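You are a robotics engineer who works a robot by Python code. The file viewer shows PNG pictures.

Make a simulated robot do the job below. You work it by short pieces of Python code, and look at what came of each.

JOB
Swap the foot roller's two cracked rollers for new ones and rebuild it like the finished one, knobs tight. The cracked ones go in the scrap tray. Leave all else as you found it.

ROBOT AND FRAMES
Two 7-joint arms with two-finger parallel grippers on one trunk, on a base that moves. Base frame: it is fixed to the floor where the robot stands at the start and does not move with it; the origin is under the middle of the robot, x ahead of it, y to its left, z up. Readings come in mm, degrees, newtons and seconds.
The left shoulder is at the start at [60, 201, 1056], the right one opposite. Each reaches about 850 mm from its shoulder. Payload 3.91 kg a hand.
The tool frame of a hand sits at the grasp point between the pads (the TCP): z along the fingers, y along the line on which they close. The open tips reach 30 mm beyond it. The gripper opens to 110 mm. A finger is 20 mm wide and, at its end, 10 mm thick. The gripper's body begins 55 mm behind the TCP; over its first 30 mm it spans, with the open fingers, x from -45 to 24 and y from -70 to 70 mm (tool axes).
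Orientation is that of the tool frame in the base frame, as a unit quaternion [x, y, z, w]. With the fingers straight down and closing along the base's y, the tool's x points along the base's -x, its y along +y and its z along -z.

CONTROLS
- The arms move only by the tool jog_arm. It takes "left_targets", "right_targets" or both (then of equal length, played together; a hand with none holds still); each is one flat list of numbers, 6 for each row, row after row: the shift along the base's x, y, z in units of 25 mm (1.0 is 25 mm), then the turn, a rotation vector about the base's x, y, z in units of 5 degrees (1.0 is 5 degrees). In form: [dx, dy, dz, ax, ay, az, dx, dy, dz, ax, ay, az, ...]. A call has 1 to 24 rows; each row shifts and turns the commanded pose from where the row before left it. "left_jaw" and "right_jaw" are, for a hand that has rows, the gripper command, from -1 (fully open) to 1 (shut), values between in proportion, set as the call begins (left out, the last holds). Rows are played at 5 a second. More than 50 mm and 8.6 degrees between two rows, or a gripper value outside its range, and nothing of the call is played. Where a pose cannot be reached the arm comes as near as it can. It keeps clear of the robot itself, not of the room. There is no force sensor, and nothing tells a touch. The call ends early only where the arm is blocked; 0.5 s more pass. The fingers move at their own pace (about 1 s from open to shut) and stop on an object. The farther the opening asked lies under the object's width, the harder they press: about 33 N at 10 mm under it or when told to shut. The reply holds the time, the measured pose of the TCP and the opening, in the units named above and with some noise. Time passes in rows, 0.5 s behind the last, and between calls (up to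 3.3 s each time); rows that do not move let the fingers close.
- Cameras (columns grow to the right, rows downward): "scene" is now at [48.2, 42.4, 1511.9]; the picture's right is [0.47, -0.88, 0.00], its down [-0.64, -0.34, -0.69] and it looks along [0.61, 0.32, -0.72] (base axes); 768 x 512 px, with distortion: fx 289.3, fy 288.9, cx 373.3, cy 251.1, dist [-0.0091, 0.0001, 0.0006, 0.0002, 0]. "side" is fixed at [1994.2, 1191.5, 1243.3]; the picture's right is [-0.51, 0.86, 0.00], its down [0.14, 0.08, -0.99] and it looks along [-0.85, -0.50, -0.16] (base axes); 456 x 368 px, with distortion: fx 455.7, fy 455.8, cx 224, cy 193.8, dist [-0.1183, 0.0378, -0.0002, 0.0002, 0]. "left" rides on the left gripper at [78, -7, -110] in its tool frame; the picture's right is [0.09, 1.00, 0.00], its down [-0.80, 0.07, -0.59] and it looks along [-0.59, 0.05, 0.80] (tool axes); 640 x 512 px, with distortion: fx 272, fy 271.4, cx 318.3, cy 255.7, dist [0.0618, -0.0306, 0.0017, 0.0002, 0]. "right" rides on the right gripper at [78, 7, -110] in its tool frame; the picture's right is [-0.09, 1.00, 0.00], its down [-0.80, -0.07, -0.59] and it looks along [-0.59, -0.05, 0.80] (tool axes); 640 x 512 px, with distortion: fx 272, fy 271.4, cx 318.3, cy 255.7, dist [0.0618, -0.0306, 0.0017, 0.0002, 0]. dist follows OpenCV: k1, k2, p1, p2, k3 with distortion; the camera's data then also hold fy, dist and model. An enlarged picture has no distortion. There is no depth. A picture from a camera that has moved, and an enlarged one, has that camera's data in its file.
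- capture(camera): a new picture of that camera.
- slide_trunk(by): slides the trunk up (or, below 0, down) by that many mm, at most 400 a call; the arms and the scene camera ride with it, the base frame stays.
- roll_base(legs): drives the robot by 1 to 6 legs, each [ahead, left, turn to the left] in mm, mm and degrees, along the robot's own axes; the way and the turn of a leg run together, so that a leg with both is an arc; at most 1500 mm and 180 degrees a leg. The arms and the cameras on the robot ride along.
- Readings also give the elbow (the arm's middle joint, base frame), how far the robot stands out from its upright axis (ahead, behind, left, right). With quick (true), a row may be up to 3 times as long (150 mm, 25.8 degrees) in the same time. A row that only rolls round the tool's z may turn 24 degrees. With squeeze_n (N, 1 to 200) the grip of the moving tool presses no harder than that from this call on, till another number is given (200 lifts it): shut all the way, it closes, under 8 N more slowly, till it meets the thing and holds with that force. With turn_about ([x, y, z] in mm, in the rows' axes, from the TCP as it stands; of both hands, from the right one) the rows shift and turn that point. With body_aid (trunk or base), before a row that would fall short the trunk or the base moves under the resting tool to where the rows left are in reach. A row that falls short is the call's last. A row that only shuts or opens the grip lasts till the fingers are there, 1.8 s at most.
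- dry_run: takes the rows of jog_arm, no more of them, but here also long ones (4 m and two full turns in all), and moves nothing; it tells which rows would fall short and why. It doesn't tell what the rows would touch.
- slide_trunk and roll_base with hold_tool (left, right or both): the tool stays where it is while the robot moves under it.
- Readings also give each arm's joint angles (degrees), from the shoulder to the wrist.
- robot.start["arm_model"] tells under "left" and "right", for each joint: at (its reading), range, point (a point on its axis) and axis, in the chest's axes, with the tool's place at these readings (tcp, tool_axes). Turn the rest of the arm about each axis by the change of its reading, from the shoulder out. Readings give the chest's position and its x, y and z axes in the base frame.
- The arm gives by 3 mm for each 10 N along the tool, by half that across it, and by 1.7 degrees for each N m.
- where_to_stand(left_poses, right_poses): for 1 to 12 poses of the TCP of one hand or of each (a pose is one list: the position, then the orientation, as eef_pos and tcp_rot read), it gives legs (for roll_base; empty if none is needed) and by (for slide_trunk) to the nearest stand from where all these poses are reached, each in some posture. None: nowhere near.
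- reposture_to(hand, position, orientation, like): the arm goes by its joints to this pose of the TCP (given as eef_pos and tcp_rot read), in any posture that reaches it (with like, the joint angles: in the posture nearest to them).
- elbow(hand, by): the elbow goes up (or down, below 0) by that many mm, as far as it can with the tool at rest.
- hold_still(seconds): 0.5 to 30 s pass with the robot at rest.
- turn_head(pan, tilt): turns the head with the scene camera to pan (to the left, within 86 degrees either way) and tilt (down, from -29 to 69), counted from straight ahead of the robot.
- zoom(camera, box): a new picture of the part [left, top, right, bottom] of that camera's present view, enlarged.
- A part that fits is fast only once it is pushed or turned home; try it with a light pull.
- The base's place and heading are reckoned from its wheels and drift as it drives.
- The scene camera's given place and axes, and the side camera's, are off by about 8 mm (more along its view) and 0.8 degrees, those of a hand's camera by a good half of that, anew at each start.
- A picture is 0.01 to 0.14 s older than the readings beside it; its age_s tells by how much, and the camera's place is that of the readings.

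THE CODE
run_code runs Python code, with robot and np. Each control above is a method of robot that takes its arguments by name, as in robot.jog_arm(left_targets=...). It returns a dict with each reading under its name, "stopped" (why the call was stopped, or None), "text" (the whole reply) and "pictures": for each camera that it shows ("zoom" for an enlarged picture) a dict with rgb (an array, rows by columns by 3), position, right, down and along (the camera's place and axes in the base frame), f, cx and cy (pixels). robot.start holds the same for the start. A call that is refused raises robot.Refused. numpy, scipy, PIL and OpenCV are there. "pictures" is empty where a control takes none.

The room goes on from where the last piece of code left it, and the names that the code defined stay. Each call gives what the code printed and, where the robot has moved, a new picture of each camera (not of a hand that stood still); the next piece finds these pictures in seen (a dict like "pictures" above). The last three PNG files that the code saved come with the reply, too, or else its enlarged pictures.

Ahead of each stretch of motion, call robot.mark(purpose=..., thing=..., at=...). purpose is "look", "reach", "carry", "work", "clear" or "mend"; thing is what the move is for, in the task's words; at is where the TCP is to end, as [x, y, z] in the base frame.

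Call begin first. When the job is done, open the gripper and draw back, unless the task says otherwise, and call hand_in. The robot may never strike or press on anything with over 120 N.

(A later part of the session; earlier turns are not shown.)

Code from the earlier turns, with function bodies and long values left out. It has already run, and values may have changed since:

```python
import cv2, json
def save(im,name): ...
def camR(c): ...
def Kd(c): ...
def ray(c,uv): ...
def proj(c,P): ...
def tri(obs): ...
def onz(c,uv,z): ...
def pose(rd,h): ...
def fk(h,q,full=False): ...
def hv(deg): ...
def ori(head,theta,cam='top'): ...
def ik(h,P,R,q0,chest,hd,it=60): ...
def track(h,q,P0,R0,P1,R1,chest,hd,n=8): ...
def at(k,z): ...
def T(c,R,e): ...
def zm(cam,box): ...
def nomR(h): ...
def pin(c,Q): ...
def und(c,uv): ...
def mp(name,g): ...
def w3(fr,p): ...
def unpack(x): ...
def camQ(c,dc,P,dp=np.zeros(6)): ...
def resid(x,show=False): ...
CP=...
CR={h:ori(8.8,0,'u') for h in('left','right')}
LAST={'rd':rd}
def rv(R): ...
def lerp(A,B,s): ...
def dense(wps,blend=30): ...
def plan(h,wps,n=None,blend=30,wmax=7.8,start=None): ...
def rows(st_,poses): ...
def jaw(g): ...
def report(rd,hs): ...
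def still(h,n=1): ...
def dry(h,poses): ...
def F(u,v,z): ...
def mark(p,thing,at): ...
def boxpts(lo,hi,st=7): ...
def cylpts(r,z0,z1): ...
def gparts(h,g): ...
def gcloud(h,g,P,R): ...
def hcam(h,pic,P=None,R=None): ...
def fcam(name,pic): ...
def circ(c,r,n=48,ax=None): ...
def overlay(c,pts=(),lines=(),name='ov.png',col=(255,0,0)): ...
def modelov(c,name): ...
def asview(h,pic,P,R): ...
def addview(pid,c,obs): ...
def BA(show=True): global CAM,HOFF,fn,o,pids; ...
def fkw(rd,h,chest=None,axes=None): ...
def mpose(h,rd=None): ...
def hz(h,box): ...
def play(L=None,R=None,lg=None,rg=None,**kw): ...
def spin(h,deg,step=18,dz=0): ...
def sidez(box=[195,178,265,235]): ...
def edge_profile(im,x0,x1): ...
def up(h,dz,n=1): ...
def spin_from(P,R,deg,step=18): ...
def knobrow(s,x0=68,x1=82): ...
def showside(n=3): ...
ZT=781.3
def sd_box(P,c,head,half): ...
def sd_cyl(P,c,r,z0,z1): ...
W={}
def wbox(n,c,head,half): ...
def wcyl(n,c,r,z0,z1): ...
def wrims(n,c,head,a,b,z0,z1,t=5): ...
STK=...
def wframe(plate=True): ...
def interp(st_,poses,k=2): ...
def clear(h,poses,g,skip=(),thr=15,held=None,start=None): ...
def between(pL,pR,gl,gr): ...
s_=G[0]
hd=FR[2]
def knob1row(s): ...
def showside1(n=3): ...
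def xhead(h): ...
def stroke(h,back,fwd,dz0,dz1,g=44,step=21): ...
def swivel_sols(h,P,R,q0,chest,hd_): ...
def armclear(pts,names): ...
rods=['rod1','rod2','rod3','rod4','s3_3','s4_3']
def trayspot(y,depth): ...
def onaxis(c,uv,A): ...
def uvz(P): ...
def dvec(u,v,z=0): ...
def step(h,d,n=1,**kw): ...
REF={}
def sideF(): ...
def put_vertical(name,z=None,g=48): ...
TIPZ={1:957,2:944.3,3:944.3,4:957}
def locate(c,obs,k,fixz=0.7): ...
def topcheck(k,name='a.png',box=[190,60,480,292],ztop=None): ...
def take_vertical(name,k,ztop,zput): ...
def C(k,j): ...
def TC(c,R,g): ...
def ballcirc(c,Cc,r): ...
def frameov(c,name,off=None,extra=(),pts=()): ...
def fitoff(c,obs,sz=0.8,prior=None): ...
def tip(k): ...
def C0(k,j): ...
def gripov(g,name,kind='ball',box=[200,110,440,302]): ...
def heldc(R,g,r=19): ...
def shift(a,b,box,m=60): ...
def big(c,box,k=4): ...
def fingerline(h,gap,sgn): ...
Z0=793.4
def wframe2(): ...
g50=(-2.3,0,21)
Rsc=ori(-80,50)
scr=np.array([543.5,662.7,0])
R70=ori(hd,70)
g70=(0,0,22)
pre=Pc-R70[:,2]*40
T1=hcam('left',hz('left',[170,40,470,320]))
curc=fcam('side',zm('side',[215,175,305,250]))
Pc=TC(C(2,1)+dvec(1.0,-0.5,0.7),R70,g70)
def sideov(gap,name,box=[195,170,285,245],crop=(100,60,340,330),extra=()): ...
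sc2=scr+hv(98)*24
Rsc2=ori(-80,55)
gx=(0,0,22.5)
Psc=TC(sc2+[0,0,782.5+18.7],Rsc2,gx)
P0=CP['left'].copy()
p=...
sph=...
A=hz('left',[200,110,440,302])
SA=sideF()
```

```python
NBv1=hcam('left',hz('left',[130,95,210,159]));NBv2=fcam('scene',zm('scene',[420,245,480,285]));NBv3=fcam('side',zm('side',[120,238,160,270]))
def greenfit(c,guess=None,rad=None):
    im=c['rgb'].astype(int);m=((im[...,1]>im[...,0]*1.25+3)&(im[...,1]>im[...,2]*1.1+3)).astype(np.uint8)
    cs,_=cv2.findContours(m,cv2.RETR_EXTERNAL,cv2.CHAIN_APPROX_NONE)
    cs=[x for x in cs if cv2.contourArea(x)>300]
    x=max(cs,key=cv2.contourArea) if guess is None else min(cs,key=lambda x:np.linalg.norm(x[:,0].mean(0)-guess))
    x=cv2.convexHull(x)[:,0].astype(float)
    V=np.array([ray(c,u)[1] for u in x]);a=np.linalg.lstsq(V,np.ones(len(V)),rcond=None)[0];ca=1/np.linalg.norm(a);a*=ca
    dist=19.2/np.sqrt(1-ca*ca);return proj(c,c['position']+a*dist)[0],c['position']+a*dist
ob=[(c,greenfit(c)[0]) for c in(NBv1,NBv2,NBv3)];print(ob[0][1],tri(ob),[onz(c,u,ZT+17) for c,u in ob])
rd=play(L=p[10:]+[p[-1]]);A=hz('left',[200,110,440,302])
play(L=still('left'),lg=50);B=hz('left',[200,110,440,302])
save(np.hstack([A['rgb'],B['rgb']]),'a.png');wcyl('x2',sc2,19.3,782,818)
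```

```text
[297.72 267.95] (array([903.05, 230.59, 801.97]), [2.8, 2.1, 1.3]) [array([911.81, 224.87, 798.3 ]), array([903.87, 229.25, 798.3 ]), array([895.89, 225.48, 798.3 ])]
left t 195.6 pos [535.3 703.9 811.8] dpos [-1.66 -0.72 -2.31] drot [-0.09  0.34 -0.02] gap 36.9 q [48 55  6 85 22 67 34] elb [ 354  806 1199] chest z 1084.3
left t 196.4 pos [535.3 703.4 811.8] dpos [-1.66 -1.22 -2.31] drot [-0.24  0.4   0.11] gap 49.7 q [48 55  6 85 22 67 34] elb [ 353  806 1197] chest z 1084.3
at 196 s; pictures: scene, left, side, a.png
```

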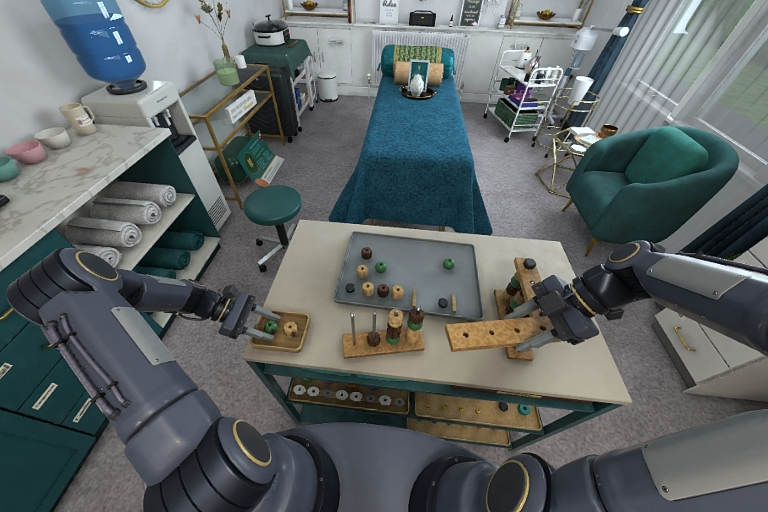

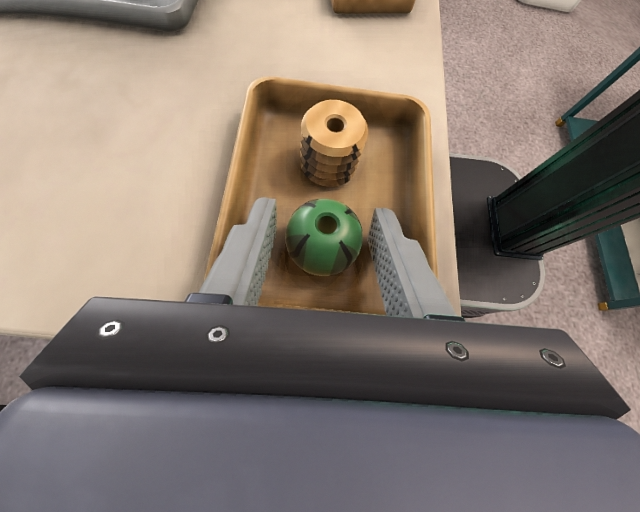

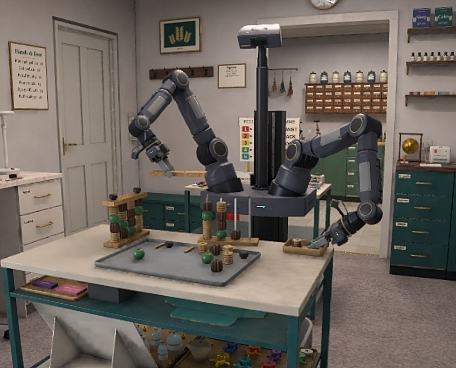

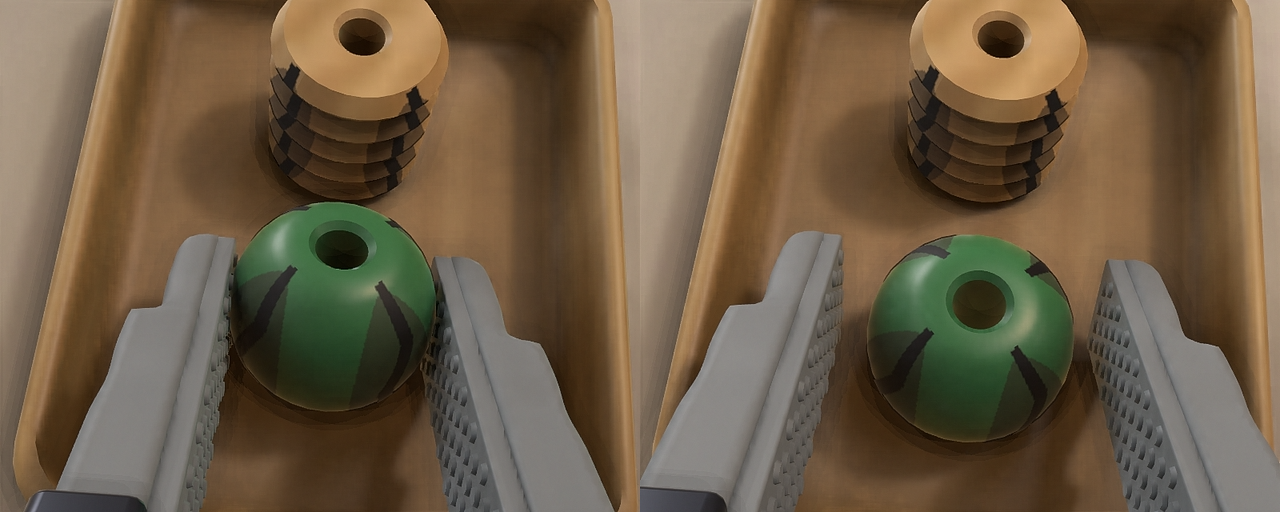

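```python
NB=np.array([902,229,ZT+17]);wcyl('newball',NB,19.3,ZT,ZT+34)
Rn=ori(-55,67);g67=(0,0,23)
Pn=TC(NB,Rn,g67);pre=Pn-Rn[:,2]*35+[0,0,18]
P0=CP['left'].copy()
p=plan('left',[(P0+[0,0,70],Rsc2,22,30),(np.array([720,570,925]),ori(-66,60),42,80),(Pn-Rn[:,2]*110+[0,0,45],Rn,42,30),(pre,Rn,24)])
print(len(p),dry('left',p+[(Pn,Rn)]),clear('left',p+[(Pn,Rn)],54,thr=22))
def armtrack(h,poses,names):
    q=np.array(LAST['rd'][h+'_joint angles']);ch=np.array(LAST['rd']['chest position']);out=[]
    for P,R in poses:
        q,e,pts=ik(h,P,R,q,ch,8.8);out.append((round(armclear(pts,names)),int(pts[3][2])))
    print(q.round(),e);return out
print(armtrack('left',p+[(Pn,Rn)],rods))
```

```text
20 every row is in reach {('fing', 'trayfloor'): (5.1, 20), ('body', 'trayfloor'): (6.1, 20), ('fing', 'x2'): (7.7, 0), ('fing', 'newball'): (7.7, 20), ('fing', 'scraprim1'): (8.3, 0), ('fing', 'table'): (8.9, 20), ('fing', 'scraprim0'): (9.3, 0), ('body', 'table'): (9.9, 20), ('wrist', 'p_e'): (11.6, 20), ('fing', 'scrapfloor'): (11.9, 0), ('fing', 'scraprim2'): (14.9, 0), ('wrist', 'p_d'): (19.3, 20), ('body', 'slat1'): (20.4, 20)}
[-5. 98. 22. 38. 52. 25. 63.] 0.004077975740176513
[(305, 1204), (306, 1220), (306, 1237), (306, 1249), (305, 1249), (304, 1248), (289, 1245), (268, 1242), (245, 1236), (219, 1229), (192, 1219), (165, 1207), (143, 1192), (124, 1176), (108, 1157), (97, 1138), (90, 1123), (82, 1109), (72, 1095), (67, 1088), (35, 1053)]
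at 196 s; pictures: scene, side
```

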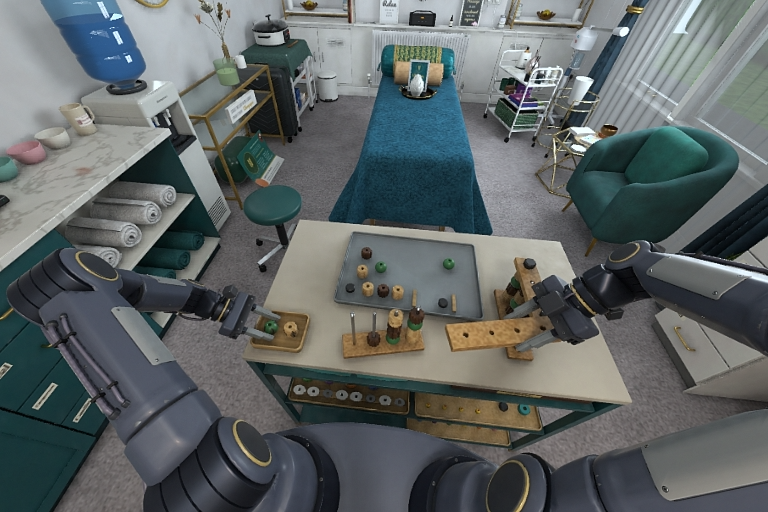

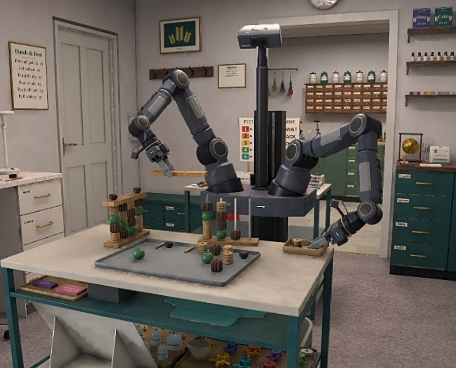

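```python
Rn=ori(-55,66);R66=ori(hd,66)
Pn=TC(NB,Rn,g67);pre=Pn-Rn[:,2]*35+[0,0,18]
p=plan('left',[(P0+[0,0,70],Rsc2,22,30),(np.array([720,570,925]),ori(-66,60),42,80),(Pn-Rn[:,2]*110+[0,0,45],Rn,42,30),(pre,Rn,24)])
mark("reach","new green ball",Pn)
rd=play(L=p,lg=54)
T1=hcam('left',hz('left',[220,110,420,270]));u,Pb_=greenfit(T1);print(u,Pb_,onz(T1,u,ZT+17))
overlay(T1,[],[ballcirc(T1,NB,19.3)],'a.png')
save(zm('side',[120,160,270,283])['rgb'],'b.png');save(zm('scene',[300,200,490,327])['rgb'],'c.png')
print(armtrack('left',[(pre,Rn),(Pn,Rn)],rods))
```

```text
left t 201.5 pos [870.3 273.  840.2] dpos [-1.31  0.6   0.31] drot [-0.1   0.1  -0.36] gap 54.0 q [ 0 88 26 54 53 20 59] elb [ 545  577 1097] chest z 1084.6
[306.17 322.07] [907.39 227.45 796.75] [906.72 228.49 798.3 ]
[-6. 97. 21. 39. 52. 25. 64.] 0.0036117712430253435
[(69, 1094), (39, 1058)]
at 202 s; pictures: scene, left, side, a.png, b.png, c.png
```

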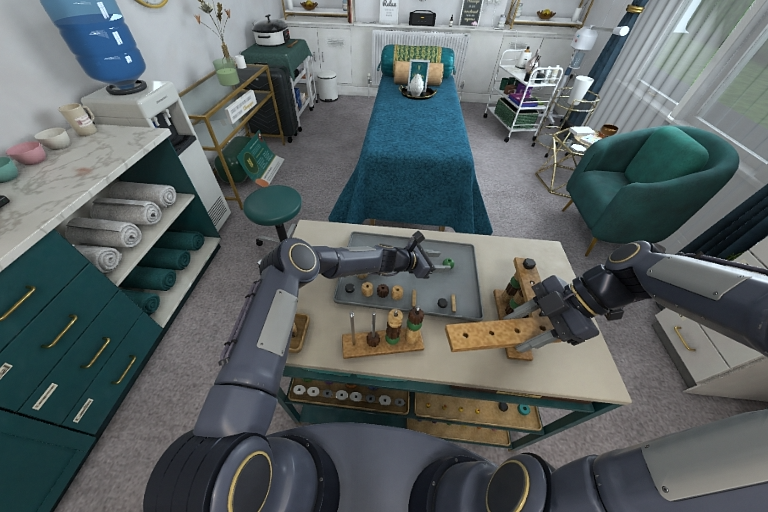

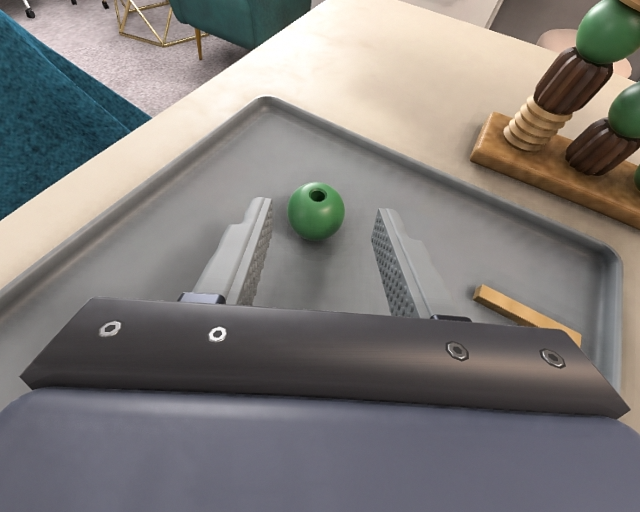

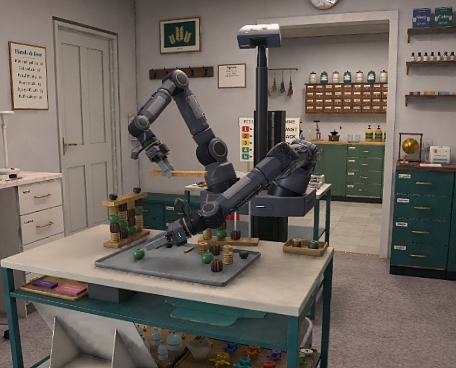

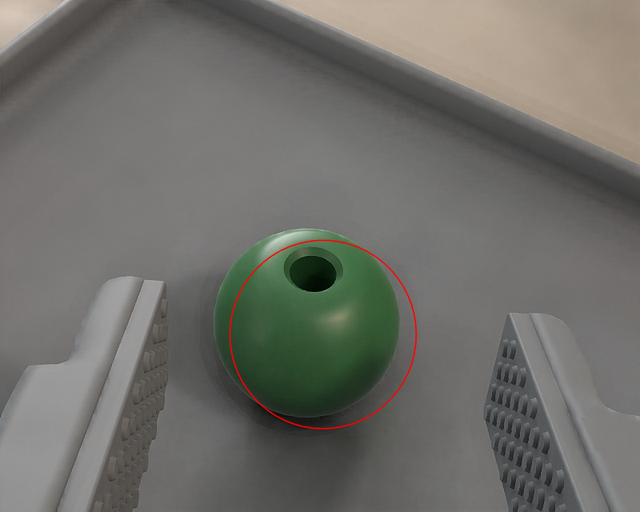

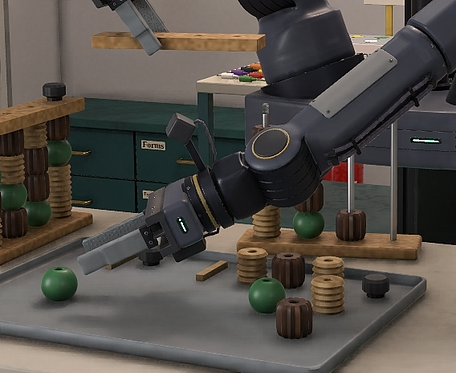

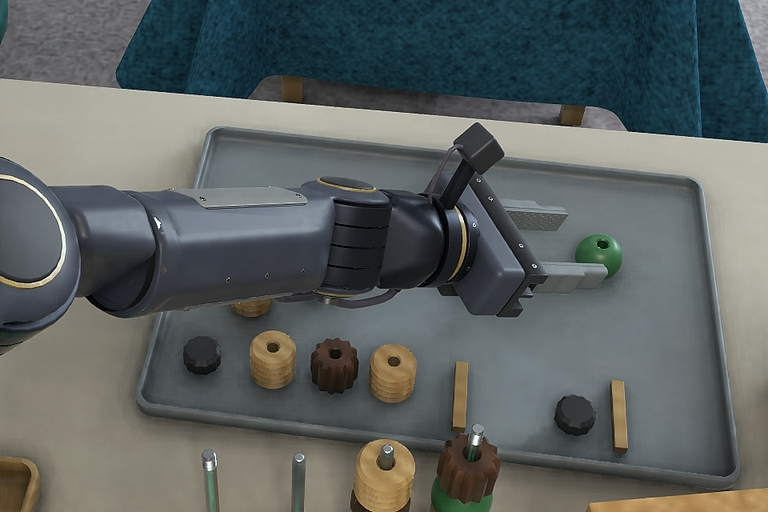

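```python
NB=np.array([906.7,228.5,ZT+17]);Pn=TC(NB,Rn,g67)
rd=play(L=plan('left',[(Pn,Rn,12)]))
T2=gripov(g67,'a.png');u,Pb_=greenfit(T2);print('ball in tool',CR['left'].T@(Pb_-CP['left']),CR['left'].T@(onz(T2,u,ZT+17)-CP['left']))
c=fcam('side',zm('side',[120,215,200,280]));overlay(big(c,(20,60,300,290),3),[],[fingerline('left',54,-1),ballcirc(c,NB,19.3)],'b.png');save(zm('side',[120,160,270,283])['rgb'],'c.png')
```

```text
left t 203.1 pos [893.2 246.2 808.1] dpos [-1.45  0.49  0.45] drot [-0.11  0.   -0.19] gap 54.0 q [-6 97 20 37 51 26 66] elb [ 546  520 1057] chest z 1084.6
centre px [330.4  309.64] top px [340.2  251.92]
ball in tool [ 0.2   1.34 24.87] [ 0.56  1.29 24.25]
at 203 s; pictures: scene, left, side, a.png, b.png, c.png
```

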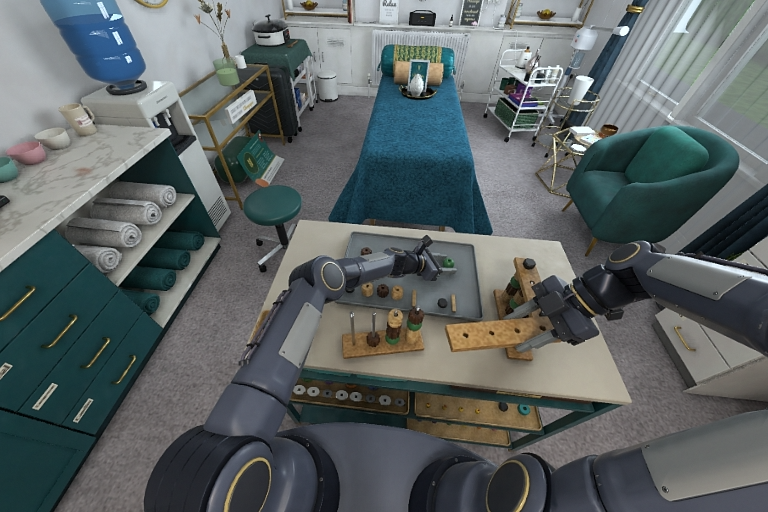

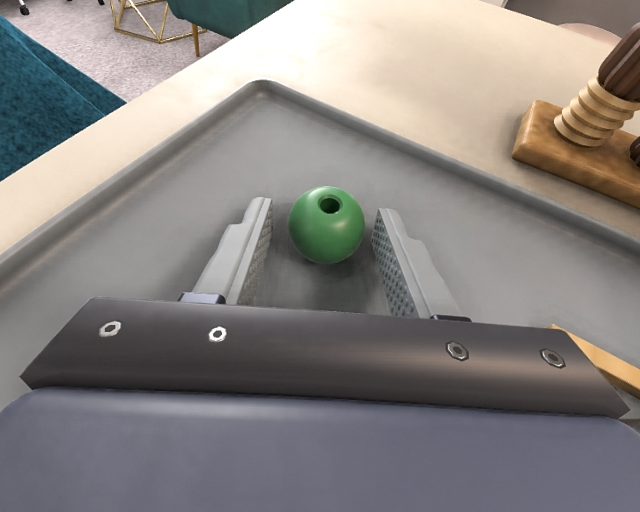

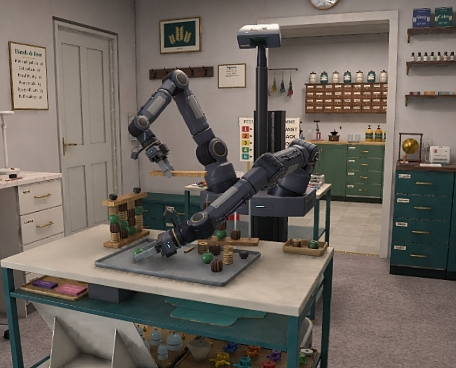

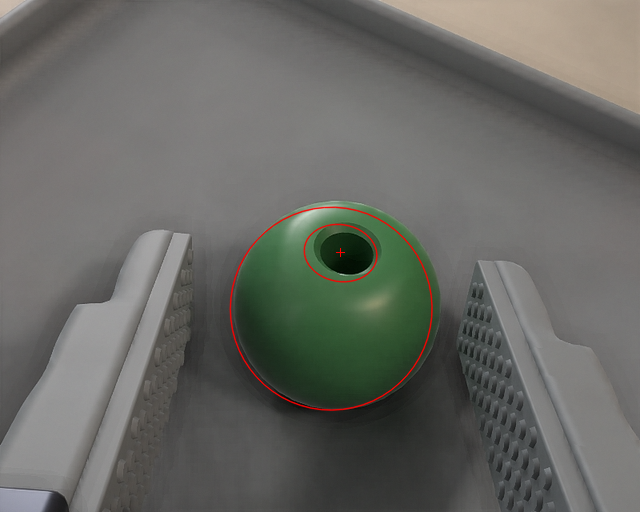

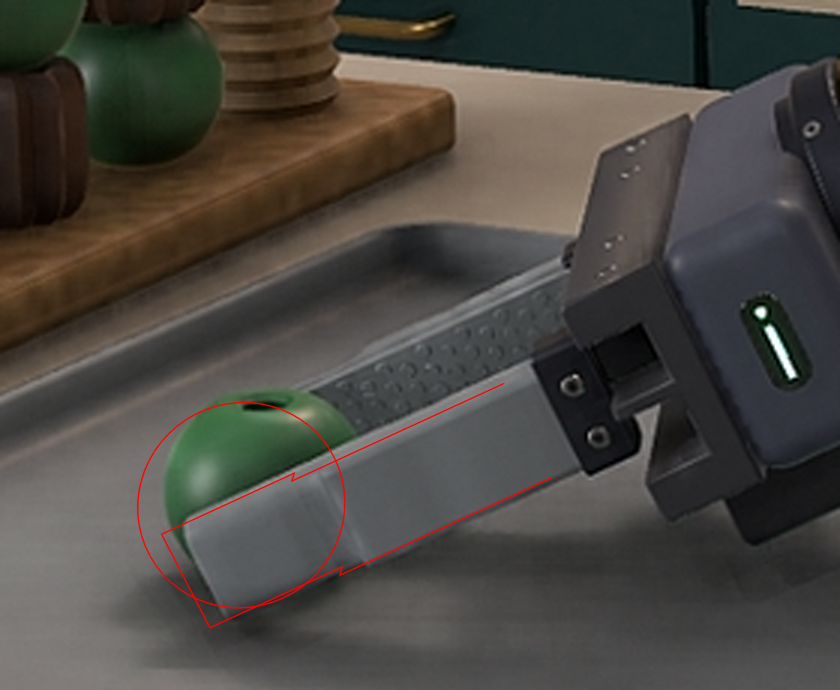

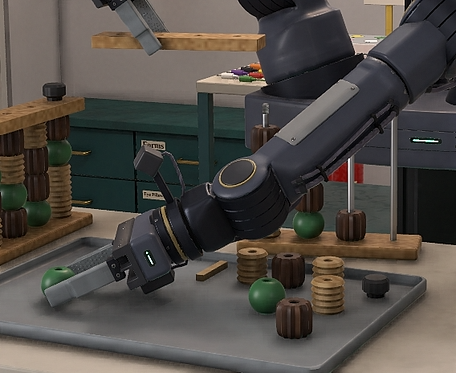

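```python
d=Rn[:,1]*1.3+hv(-55)*1.7
rd=step('left',d)
T2=gripov(g67,'a.png');u,Pb_=greenfit(T2);print('ball in tool',CR['left'].T@(onz(T2,u,ZT+17)-CP['left']))
mark("carry","new green ball, onto rod 2",TC(C(2,1),R66,g67))
rd=play(L=still('left'),lg=0)
T3=gripov(g67,'b.png');u,Pb_=greenfit(T3);print(u,'ball in tool',CR['left'].T@(Pb_-CP['left']),CR['left'].T@(onz(T3,u,ZT+17)-CP['left']))
```

```text
left t 203.5 pos [894.3 244.2 806.2] dpos [-0.26  0.63 -1.45] drot [-0.1   0.1  -0.36] gap 54.0 q [-7 98 20 37 51 26 66] elb [ 552  518 1057] chest z 1084.6
centre px [330.4  309.64] top px [340.2  251.92]
ball in tool [-0.21  0.39 22.52]
left t 204.7 pos [894.5 244.2 806.6] dpos [-0.06  0.63 -1.05] drot [ 0.22  0.3  -0.22] gap 36.8 q [-7 97 20 37 51 26 67] elb [ 550  521 1059] chest z 1084.6
centre px [330.4  309.64] top px [340.2  251.92]
[333.08 314.37] ball in tool [ 0.5   0.43 20.51] [-0.42  0.55 22.05]
at 205 s; pictures: scene, left, side, a.png, b.png
```

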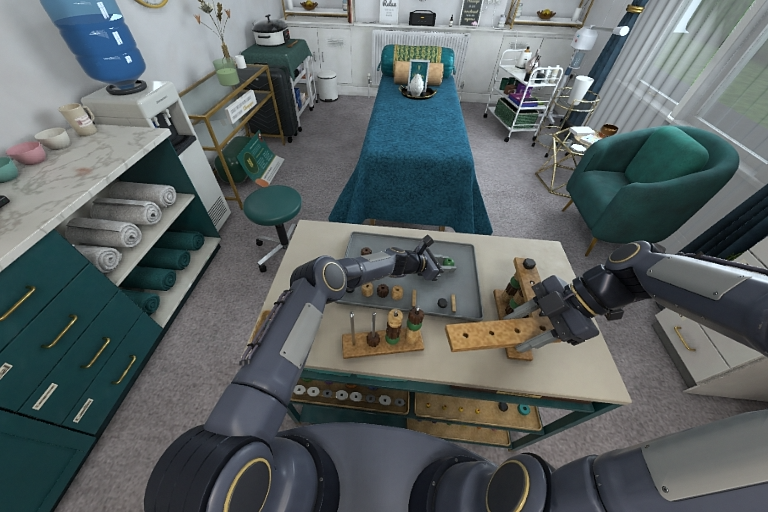

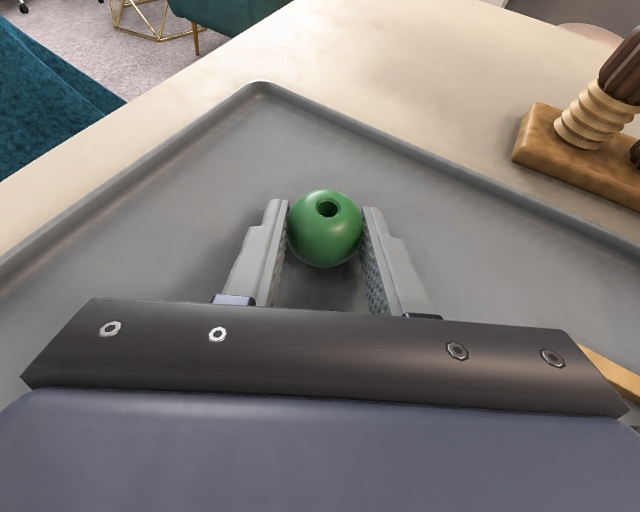

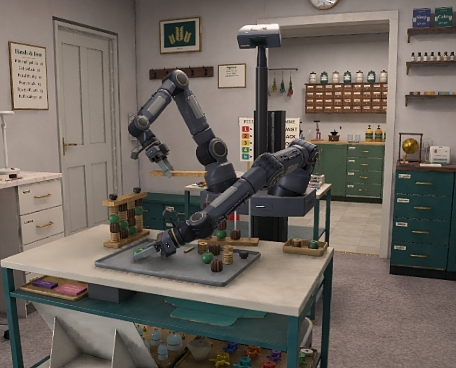

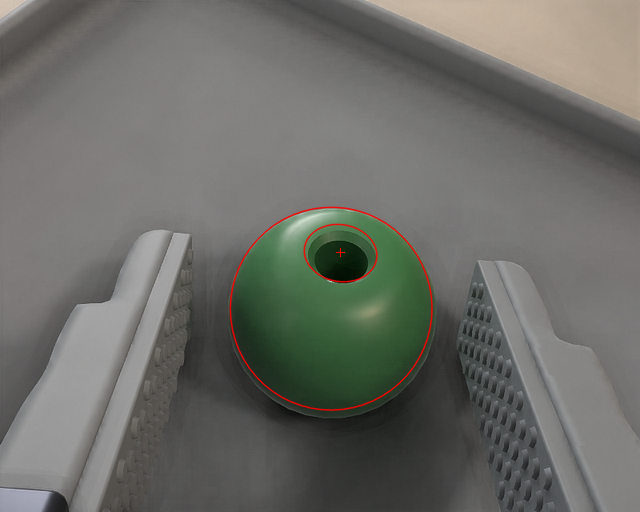

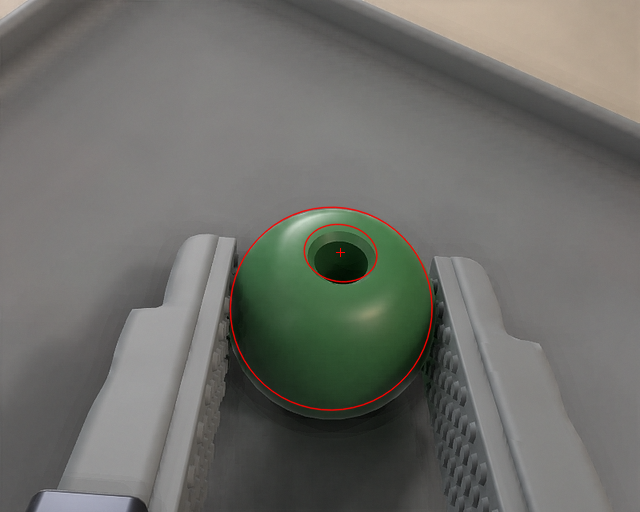

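```python
gb=np.array([-0.2,0.3,21.8]);W.pop('newball');OFF=dvec(-1.3,1.0)
R66=ori(hd,66.5)
Ph=TC(F(s_,0,944.3+17+12)+OFF,R66,gb)
P0=CP['left'].copy()
p=plan('left',[(P0+[0,0,55]-hv(-55)*10,Rn,22,25),(np.array([760,350,1000]),ori(-61,66),42,70),(Ph+[0,0,42],R66,42,18),(Ph,R66,14)])
sph=sph-np.array(gx)+gb
print(len(p),dry('left',p),clear('left',p,38,held=sph,thr=24),armtrack('left',p,rods))
rd=play(L=p)
def insview(k,g,name1='a.png',name2='b.png',kind='ball',box=[220,110,440,316],sbox=None):
    c=hcam('left',hz('left',box));Cc=CP['left']+CR['left']@g;A=Cc*[1,1,0]
    tips=[A+dvec((j-k)*s_,0,TIPZ[j]) for j in range(1,5)]
    print('expected tips if aligned',{j+1:proj(c,q)[0].round(1).tolist() for j,q in enumerate(tips)})
    nn=hv(hd+90);L=[np.array([A+nn*sg*4+[0,0,z] for z in(TIPZ[k]-2,830)]) for sg in(-1,1)]
    overlay(c,tips+[Cc+[0,0,17]],L+[circ(Cc+[0,0,17],6.2)]+([ballcirc(c,Cc,19.3)] if kind=='ball' else [circ(Cc+[0,0,17],14.5)]),name1)
    s0=fcam('side',robot.capture(camera='side')['pictures']['side']);u=proj(s0,Cc-[0,0,22])[0]
    sc=fcam('side',zm('side',[u[0]-38,u[1]-31,u[0]+38,u[1]+31]));sb=big(sc,(128,96,328,276),4)
    save(sb['rgb'],name2);return c,sb
IV,SV=insview(2,gb)
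```

```text
[ 40.  40.  39. 125.  56.  28.  38.] 7.446083106237381e-05
16 every row is in reach {('held', 'trayfloor'): (3.6, 0), ('held', 'table'): (7.4, 0), ('held', 'rod2'): (10.0, 15), ('fing', 'trayfloor'): (10.3, 0), ('body', 'trayfloor'): (12.9, 0), ('fing', 'table'): (14.1, 0), ('body', 'table'): (16.7, 0), ('wrist', 'p_e'): (21.0, 0), ('fing', 'rod2'): (21.7, 15)} [(44, 1065), (60, 1085), (79, 1110), (96, 1140), (107, 1168), (114, 1196), (119, 1223), (119, 1245), (120, 1263), (122, 1275), (130, 1287), (145, 1301), (160, 1312), (151, 1299), (143, 1286), (139, 1279)]
left t 209.0 pos [566.2 423.9 982.1] dpos [-1.6   0.12 -0.08] drot [ 0.1   0.41 -0.27] gap 36.8 q [ 40  40  39 125  55  28  39] elb [ 345  763 1280] chest z 1086.3
expected tips if aligned {1: [288.6, 572.1], 2: [294.6, 362.5], 3: [302.5, 199.8], 4: [312.8, 40.0]}
at 209 s; pictures: scene, left, side, a.png, b.png
```

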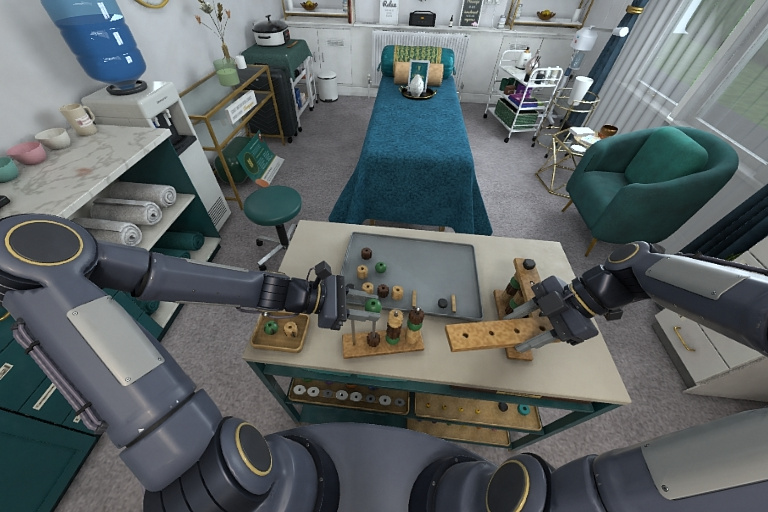

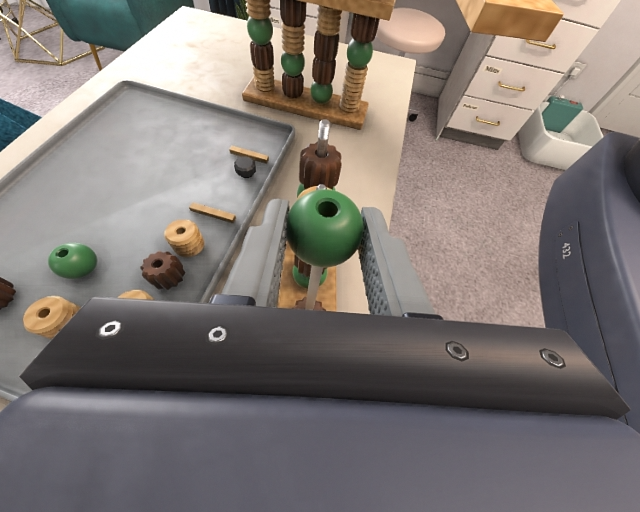

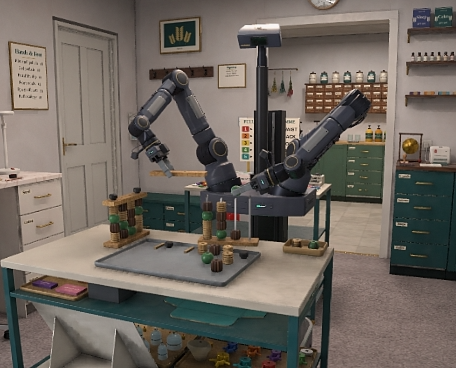

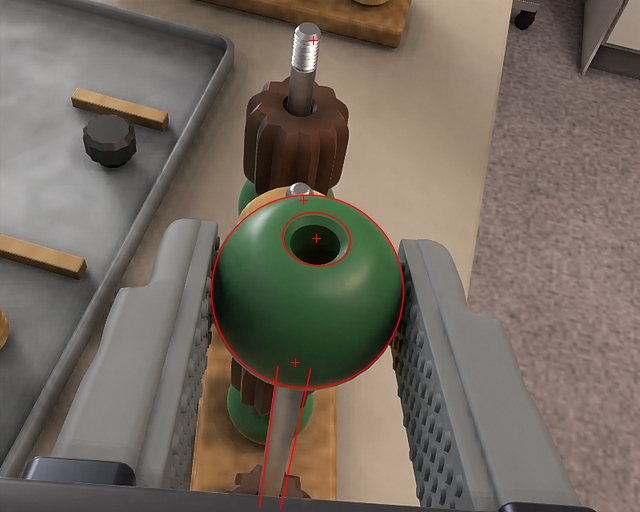

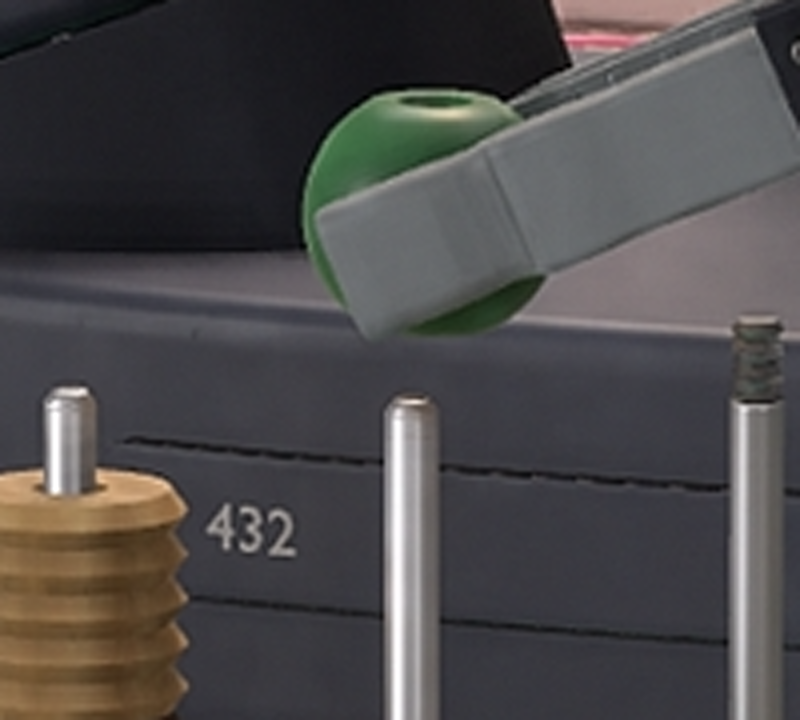

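```python
rd=step('left',dvec(3.5,0.7,-7),n=2)
IV,SV=insview(2,gb)
```

```text
left t 209.7 pos [566.5 420.9 975.7] dpos [-3.18  0.16  0.52] drot [ 0.06  0.36 -0.32] gap 36.8 q [ 40  42  39 125  56  26  37] elb [ 352  767 1272] chest z 1086.3
expected tips if aligned {1: [291.6, 563.3], 2: [297.2, 347.6], 3: [305.0, 181.7], 4: [315.4, 18.3]}
at 210 s; pictures: scene, left, side, a.png, b.png
```

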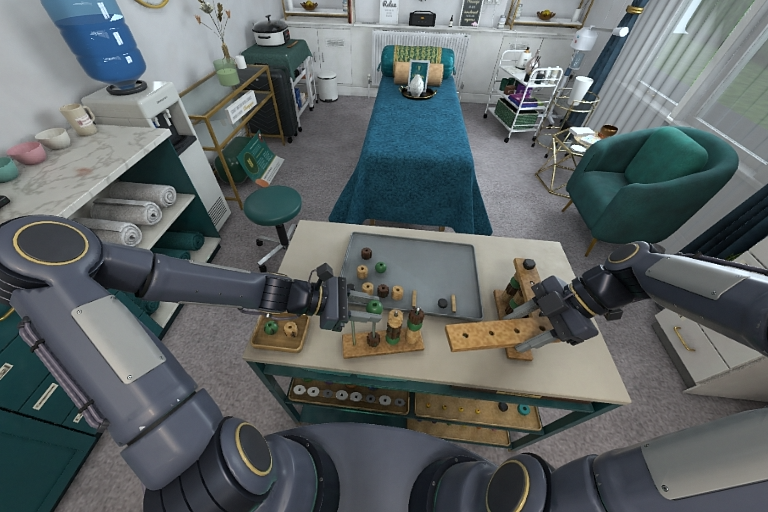

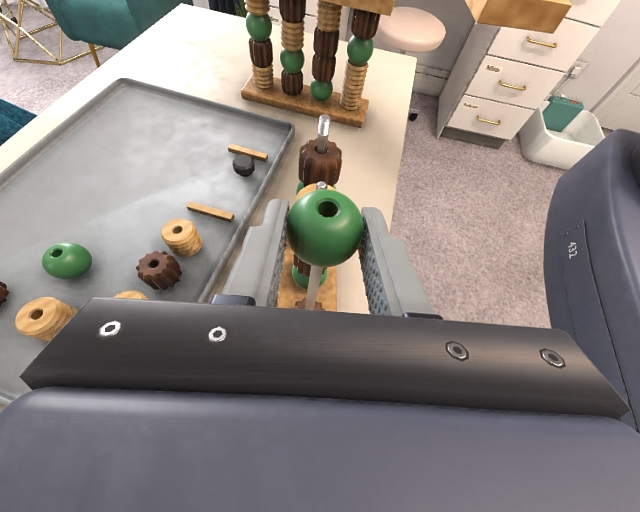

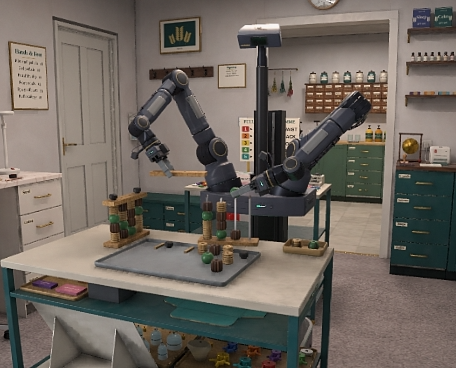

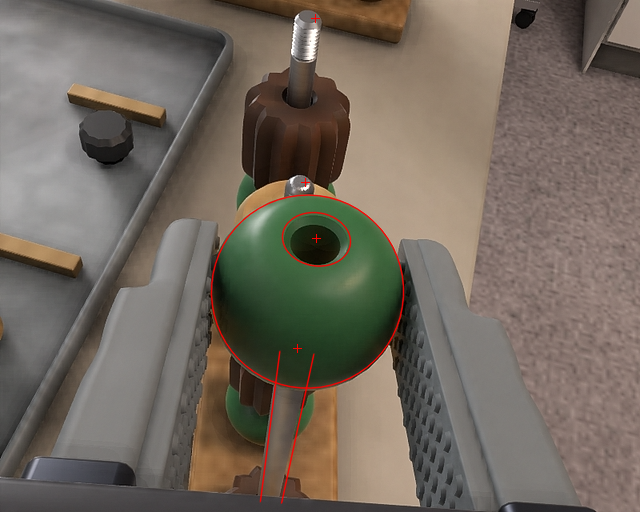

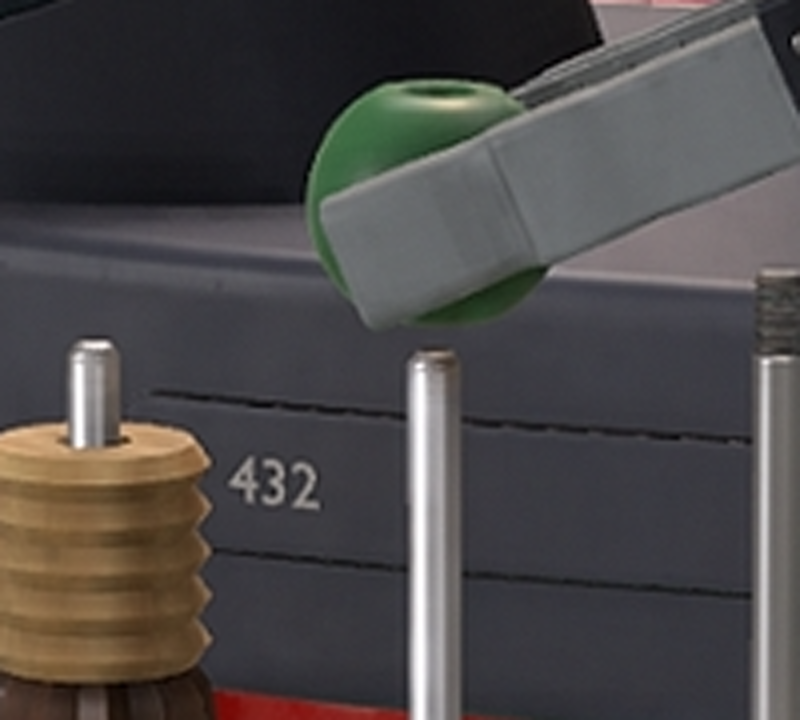

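```python
p=plan('left',[(CP['left']+dvec(0.5,1.1,-3),R66,3,0),(CP['left']+dvec(0.5,1.1,-40),R66,9)])
rd=play(L=p)
IV,SV=insview(2,gb)
```

```text
left t 211.5 pos [568.4 421.4 934.1] dpos [-2.49  0.74 -1.08] drot [ 0.06  0.36 -0.32] gap 36.8 q [ 42  50  37 124  55  23  31] elb [ 368  781 1229] chest z 1086.3
expected tips if aligned {1: [317.3, 488.9], 2: [316.7, 234.6], 3: [322.9, 49.5], 4: [334.0, -136.6]}
at 212 s; pictures: scene, left, side, a.png, b.png
```

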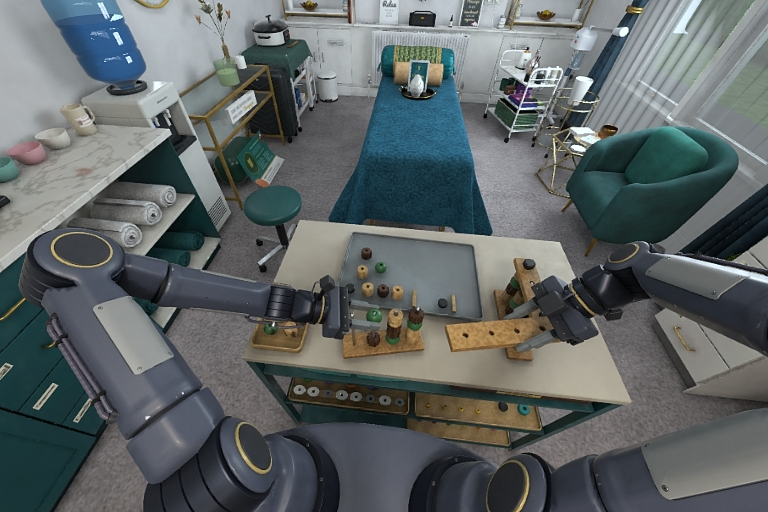

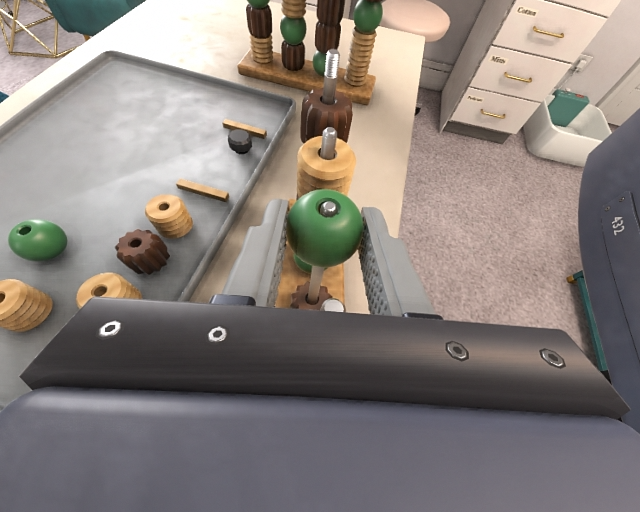

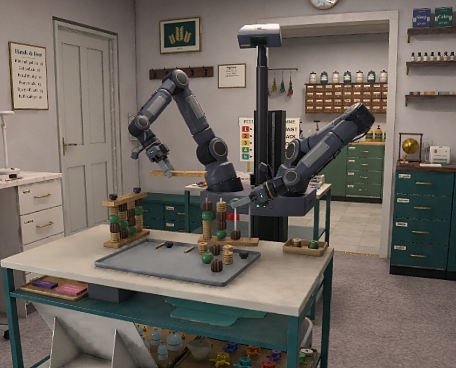

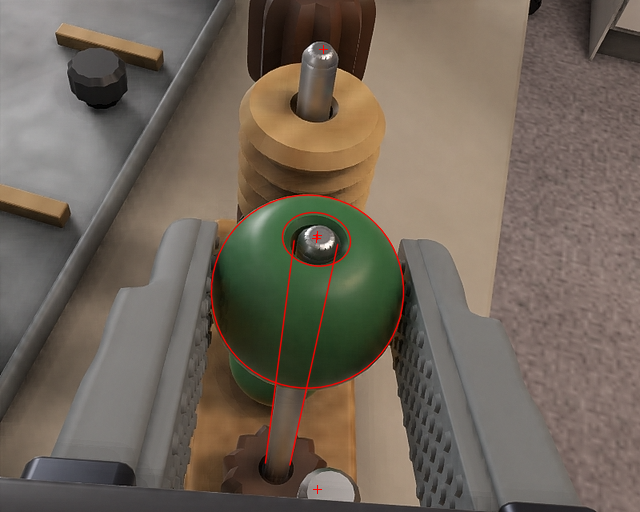

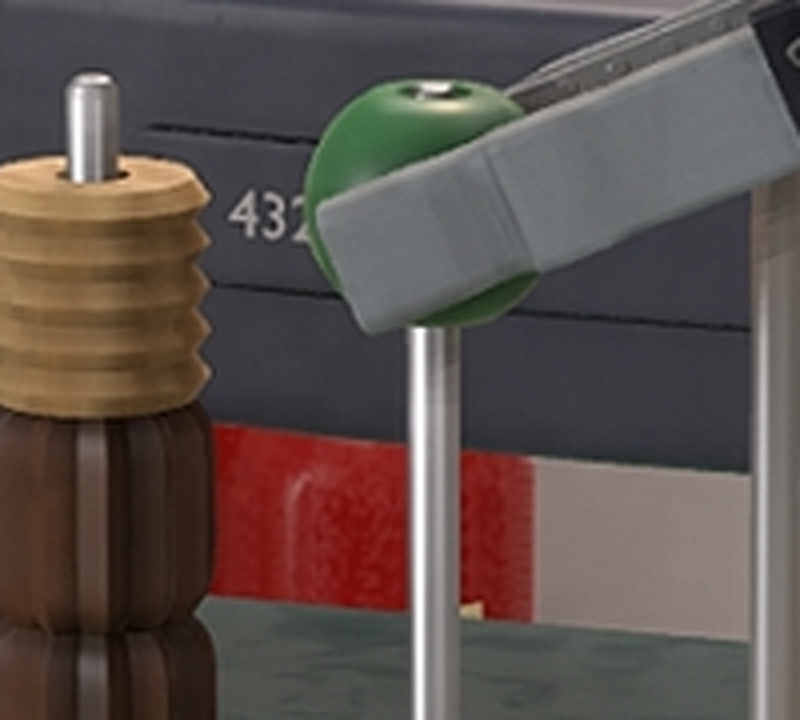

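```python
Cc=CP['left']+CR['left']@gb;print(uvz(Cc))
dz=Z0+51-Cc[2]+0.2
p=plan('left',[(CP['left']+[0,0,-32],R66,9,0),(CP['left']+[0,0,dz],R66,14)])
rd=play(L=p);A=hz('left',[200,110,440,302]);S1=sideF()
rd=play(L=still('left'),lg=52);B=hz('left',[200,110,440,302]);S2=sideF()
save(np.hstack([A['rgb'],B['rgb']]),'a.png');save(np.hstack([S1['rgb'],S2['rgb']]),'b.png')
STK[2]=['dark','ball'];wframe2()
```

```text
[ 54.72   2.8  926.3 ]
left t 213.7 pos [570.2 421.9 853. ] dpos [-0.69  1.24 -0.48] drot [ 0.07  0.31 -0.1 ] gap 36.8 q [ 44  66  34 118  52  19  21] elb [ 391  803 1140] chest z 1086.3
left t 214.6 pos [569.4 421.8 854.5] dpos [-1.49  1.14  1.02] drot [ 0.23  0.43 -0.25] gap 51.8 q [ 44  65  34 118  52  19  21] elb [ 390  802 1147] chest z 1086.3
at 215 s; pictures: scene, left, side, a.png, b.png
```

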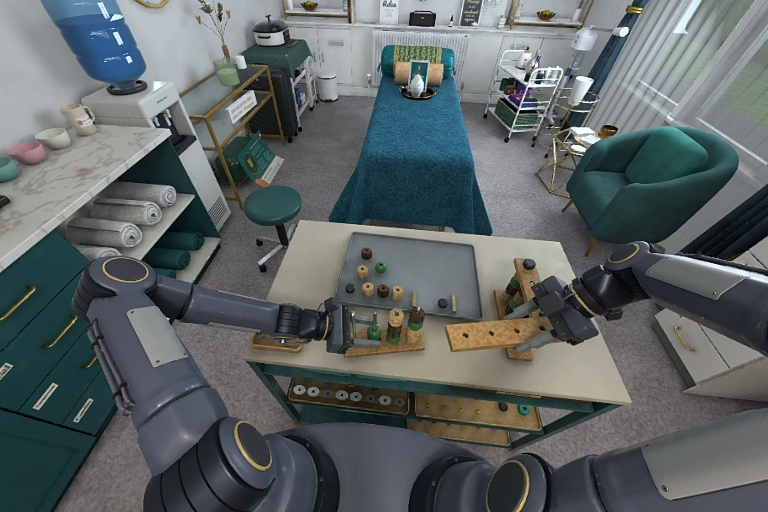

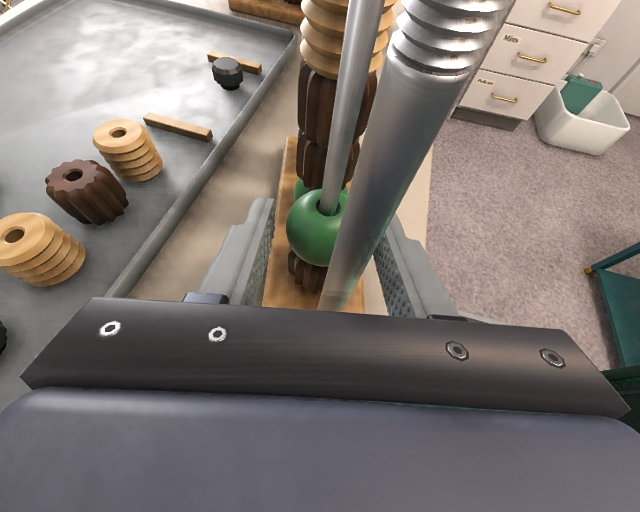

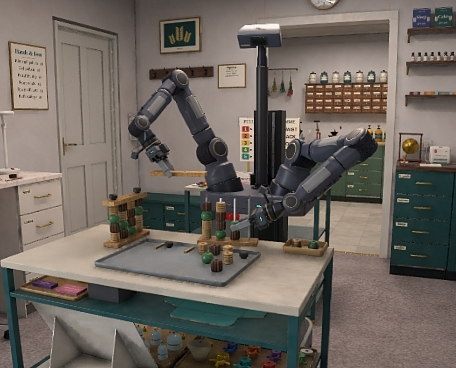

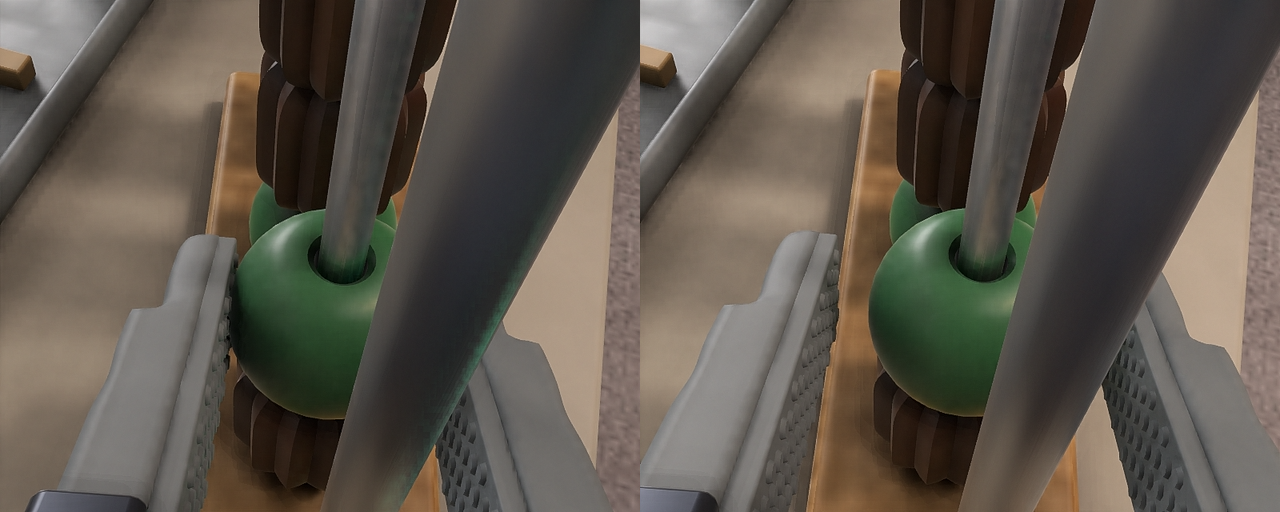

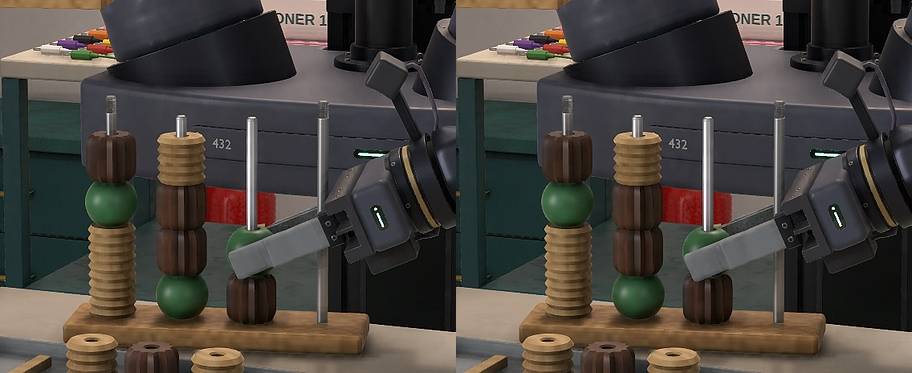

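```python
Rq=ori(-60,50);NRp=np.array([795,501,ZT+17])
Pn=TC(NRp,Rq,g50);pre=Pn-Rq[:,2]*35+[0,0,12]
P0=CP['left'].copy()
p=plan('left',[(P0-R66[:,2]*88,R66,24,22),(np.array([665,565,915]),ori(-64,56),42,50),(Pn-Rq[:,2]*70+[0,0,22],Rq,40,15),(pre,Rq,22)])
print(len(p),clear('left',p+[(Pn,Rq)],50,thr=20))
mark("reach","new ribbed roller",Pn)
rd=play(L=p)
T1=hcam('left',hz('left',[220,110,420,270]))
overlay(T1,[NRp+[0,0,17]],[circ(NRp+[0,0,17],14.5),circ(NRp+[0,0,17],6.2)],'a.png');print(proj(T1,NRp+[0,0,17]))
```

```text
13 {('fing', 's2_1'): (2.9, 0), ('fing', 'newrib'): (4.8, 13), ('fing', 'trayfloor'): (5.3, 13), ('body', 'rod1'): (7.1, 0), ('fing', 's2_0'): (8.3, 0), ('fing', 'rod1'): (9.1, 4), ('fing', 'table'): (9.1, 13), ('fing', 'p_a'): (13.2, 13), ('fing', 'knob1'): (13.4, 13), ('fing', 'rod2'): (17.9, 0)}
left t 217.7 pos [773.3 537.4 849.5] dpos [-0.99  0.53  1.44] drot [-0.12  0.26 -0.28] gap 51.8 q [18 62 11 75 35 39 67] elb [ 471  703 1198] chest z 1084.2
[[331.89 281.91]]
at 218 s; pictures: scene, left, side, a.png
```

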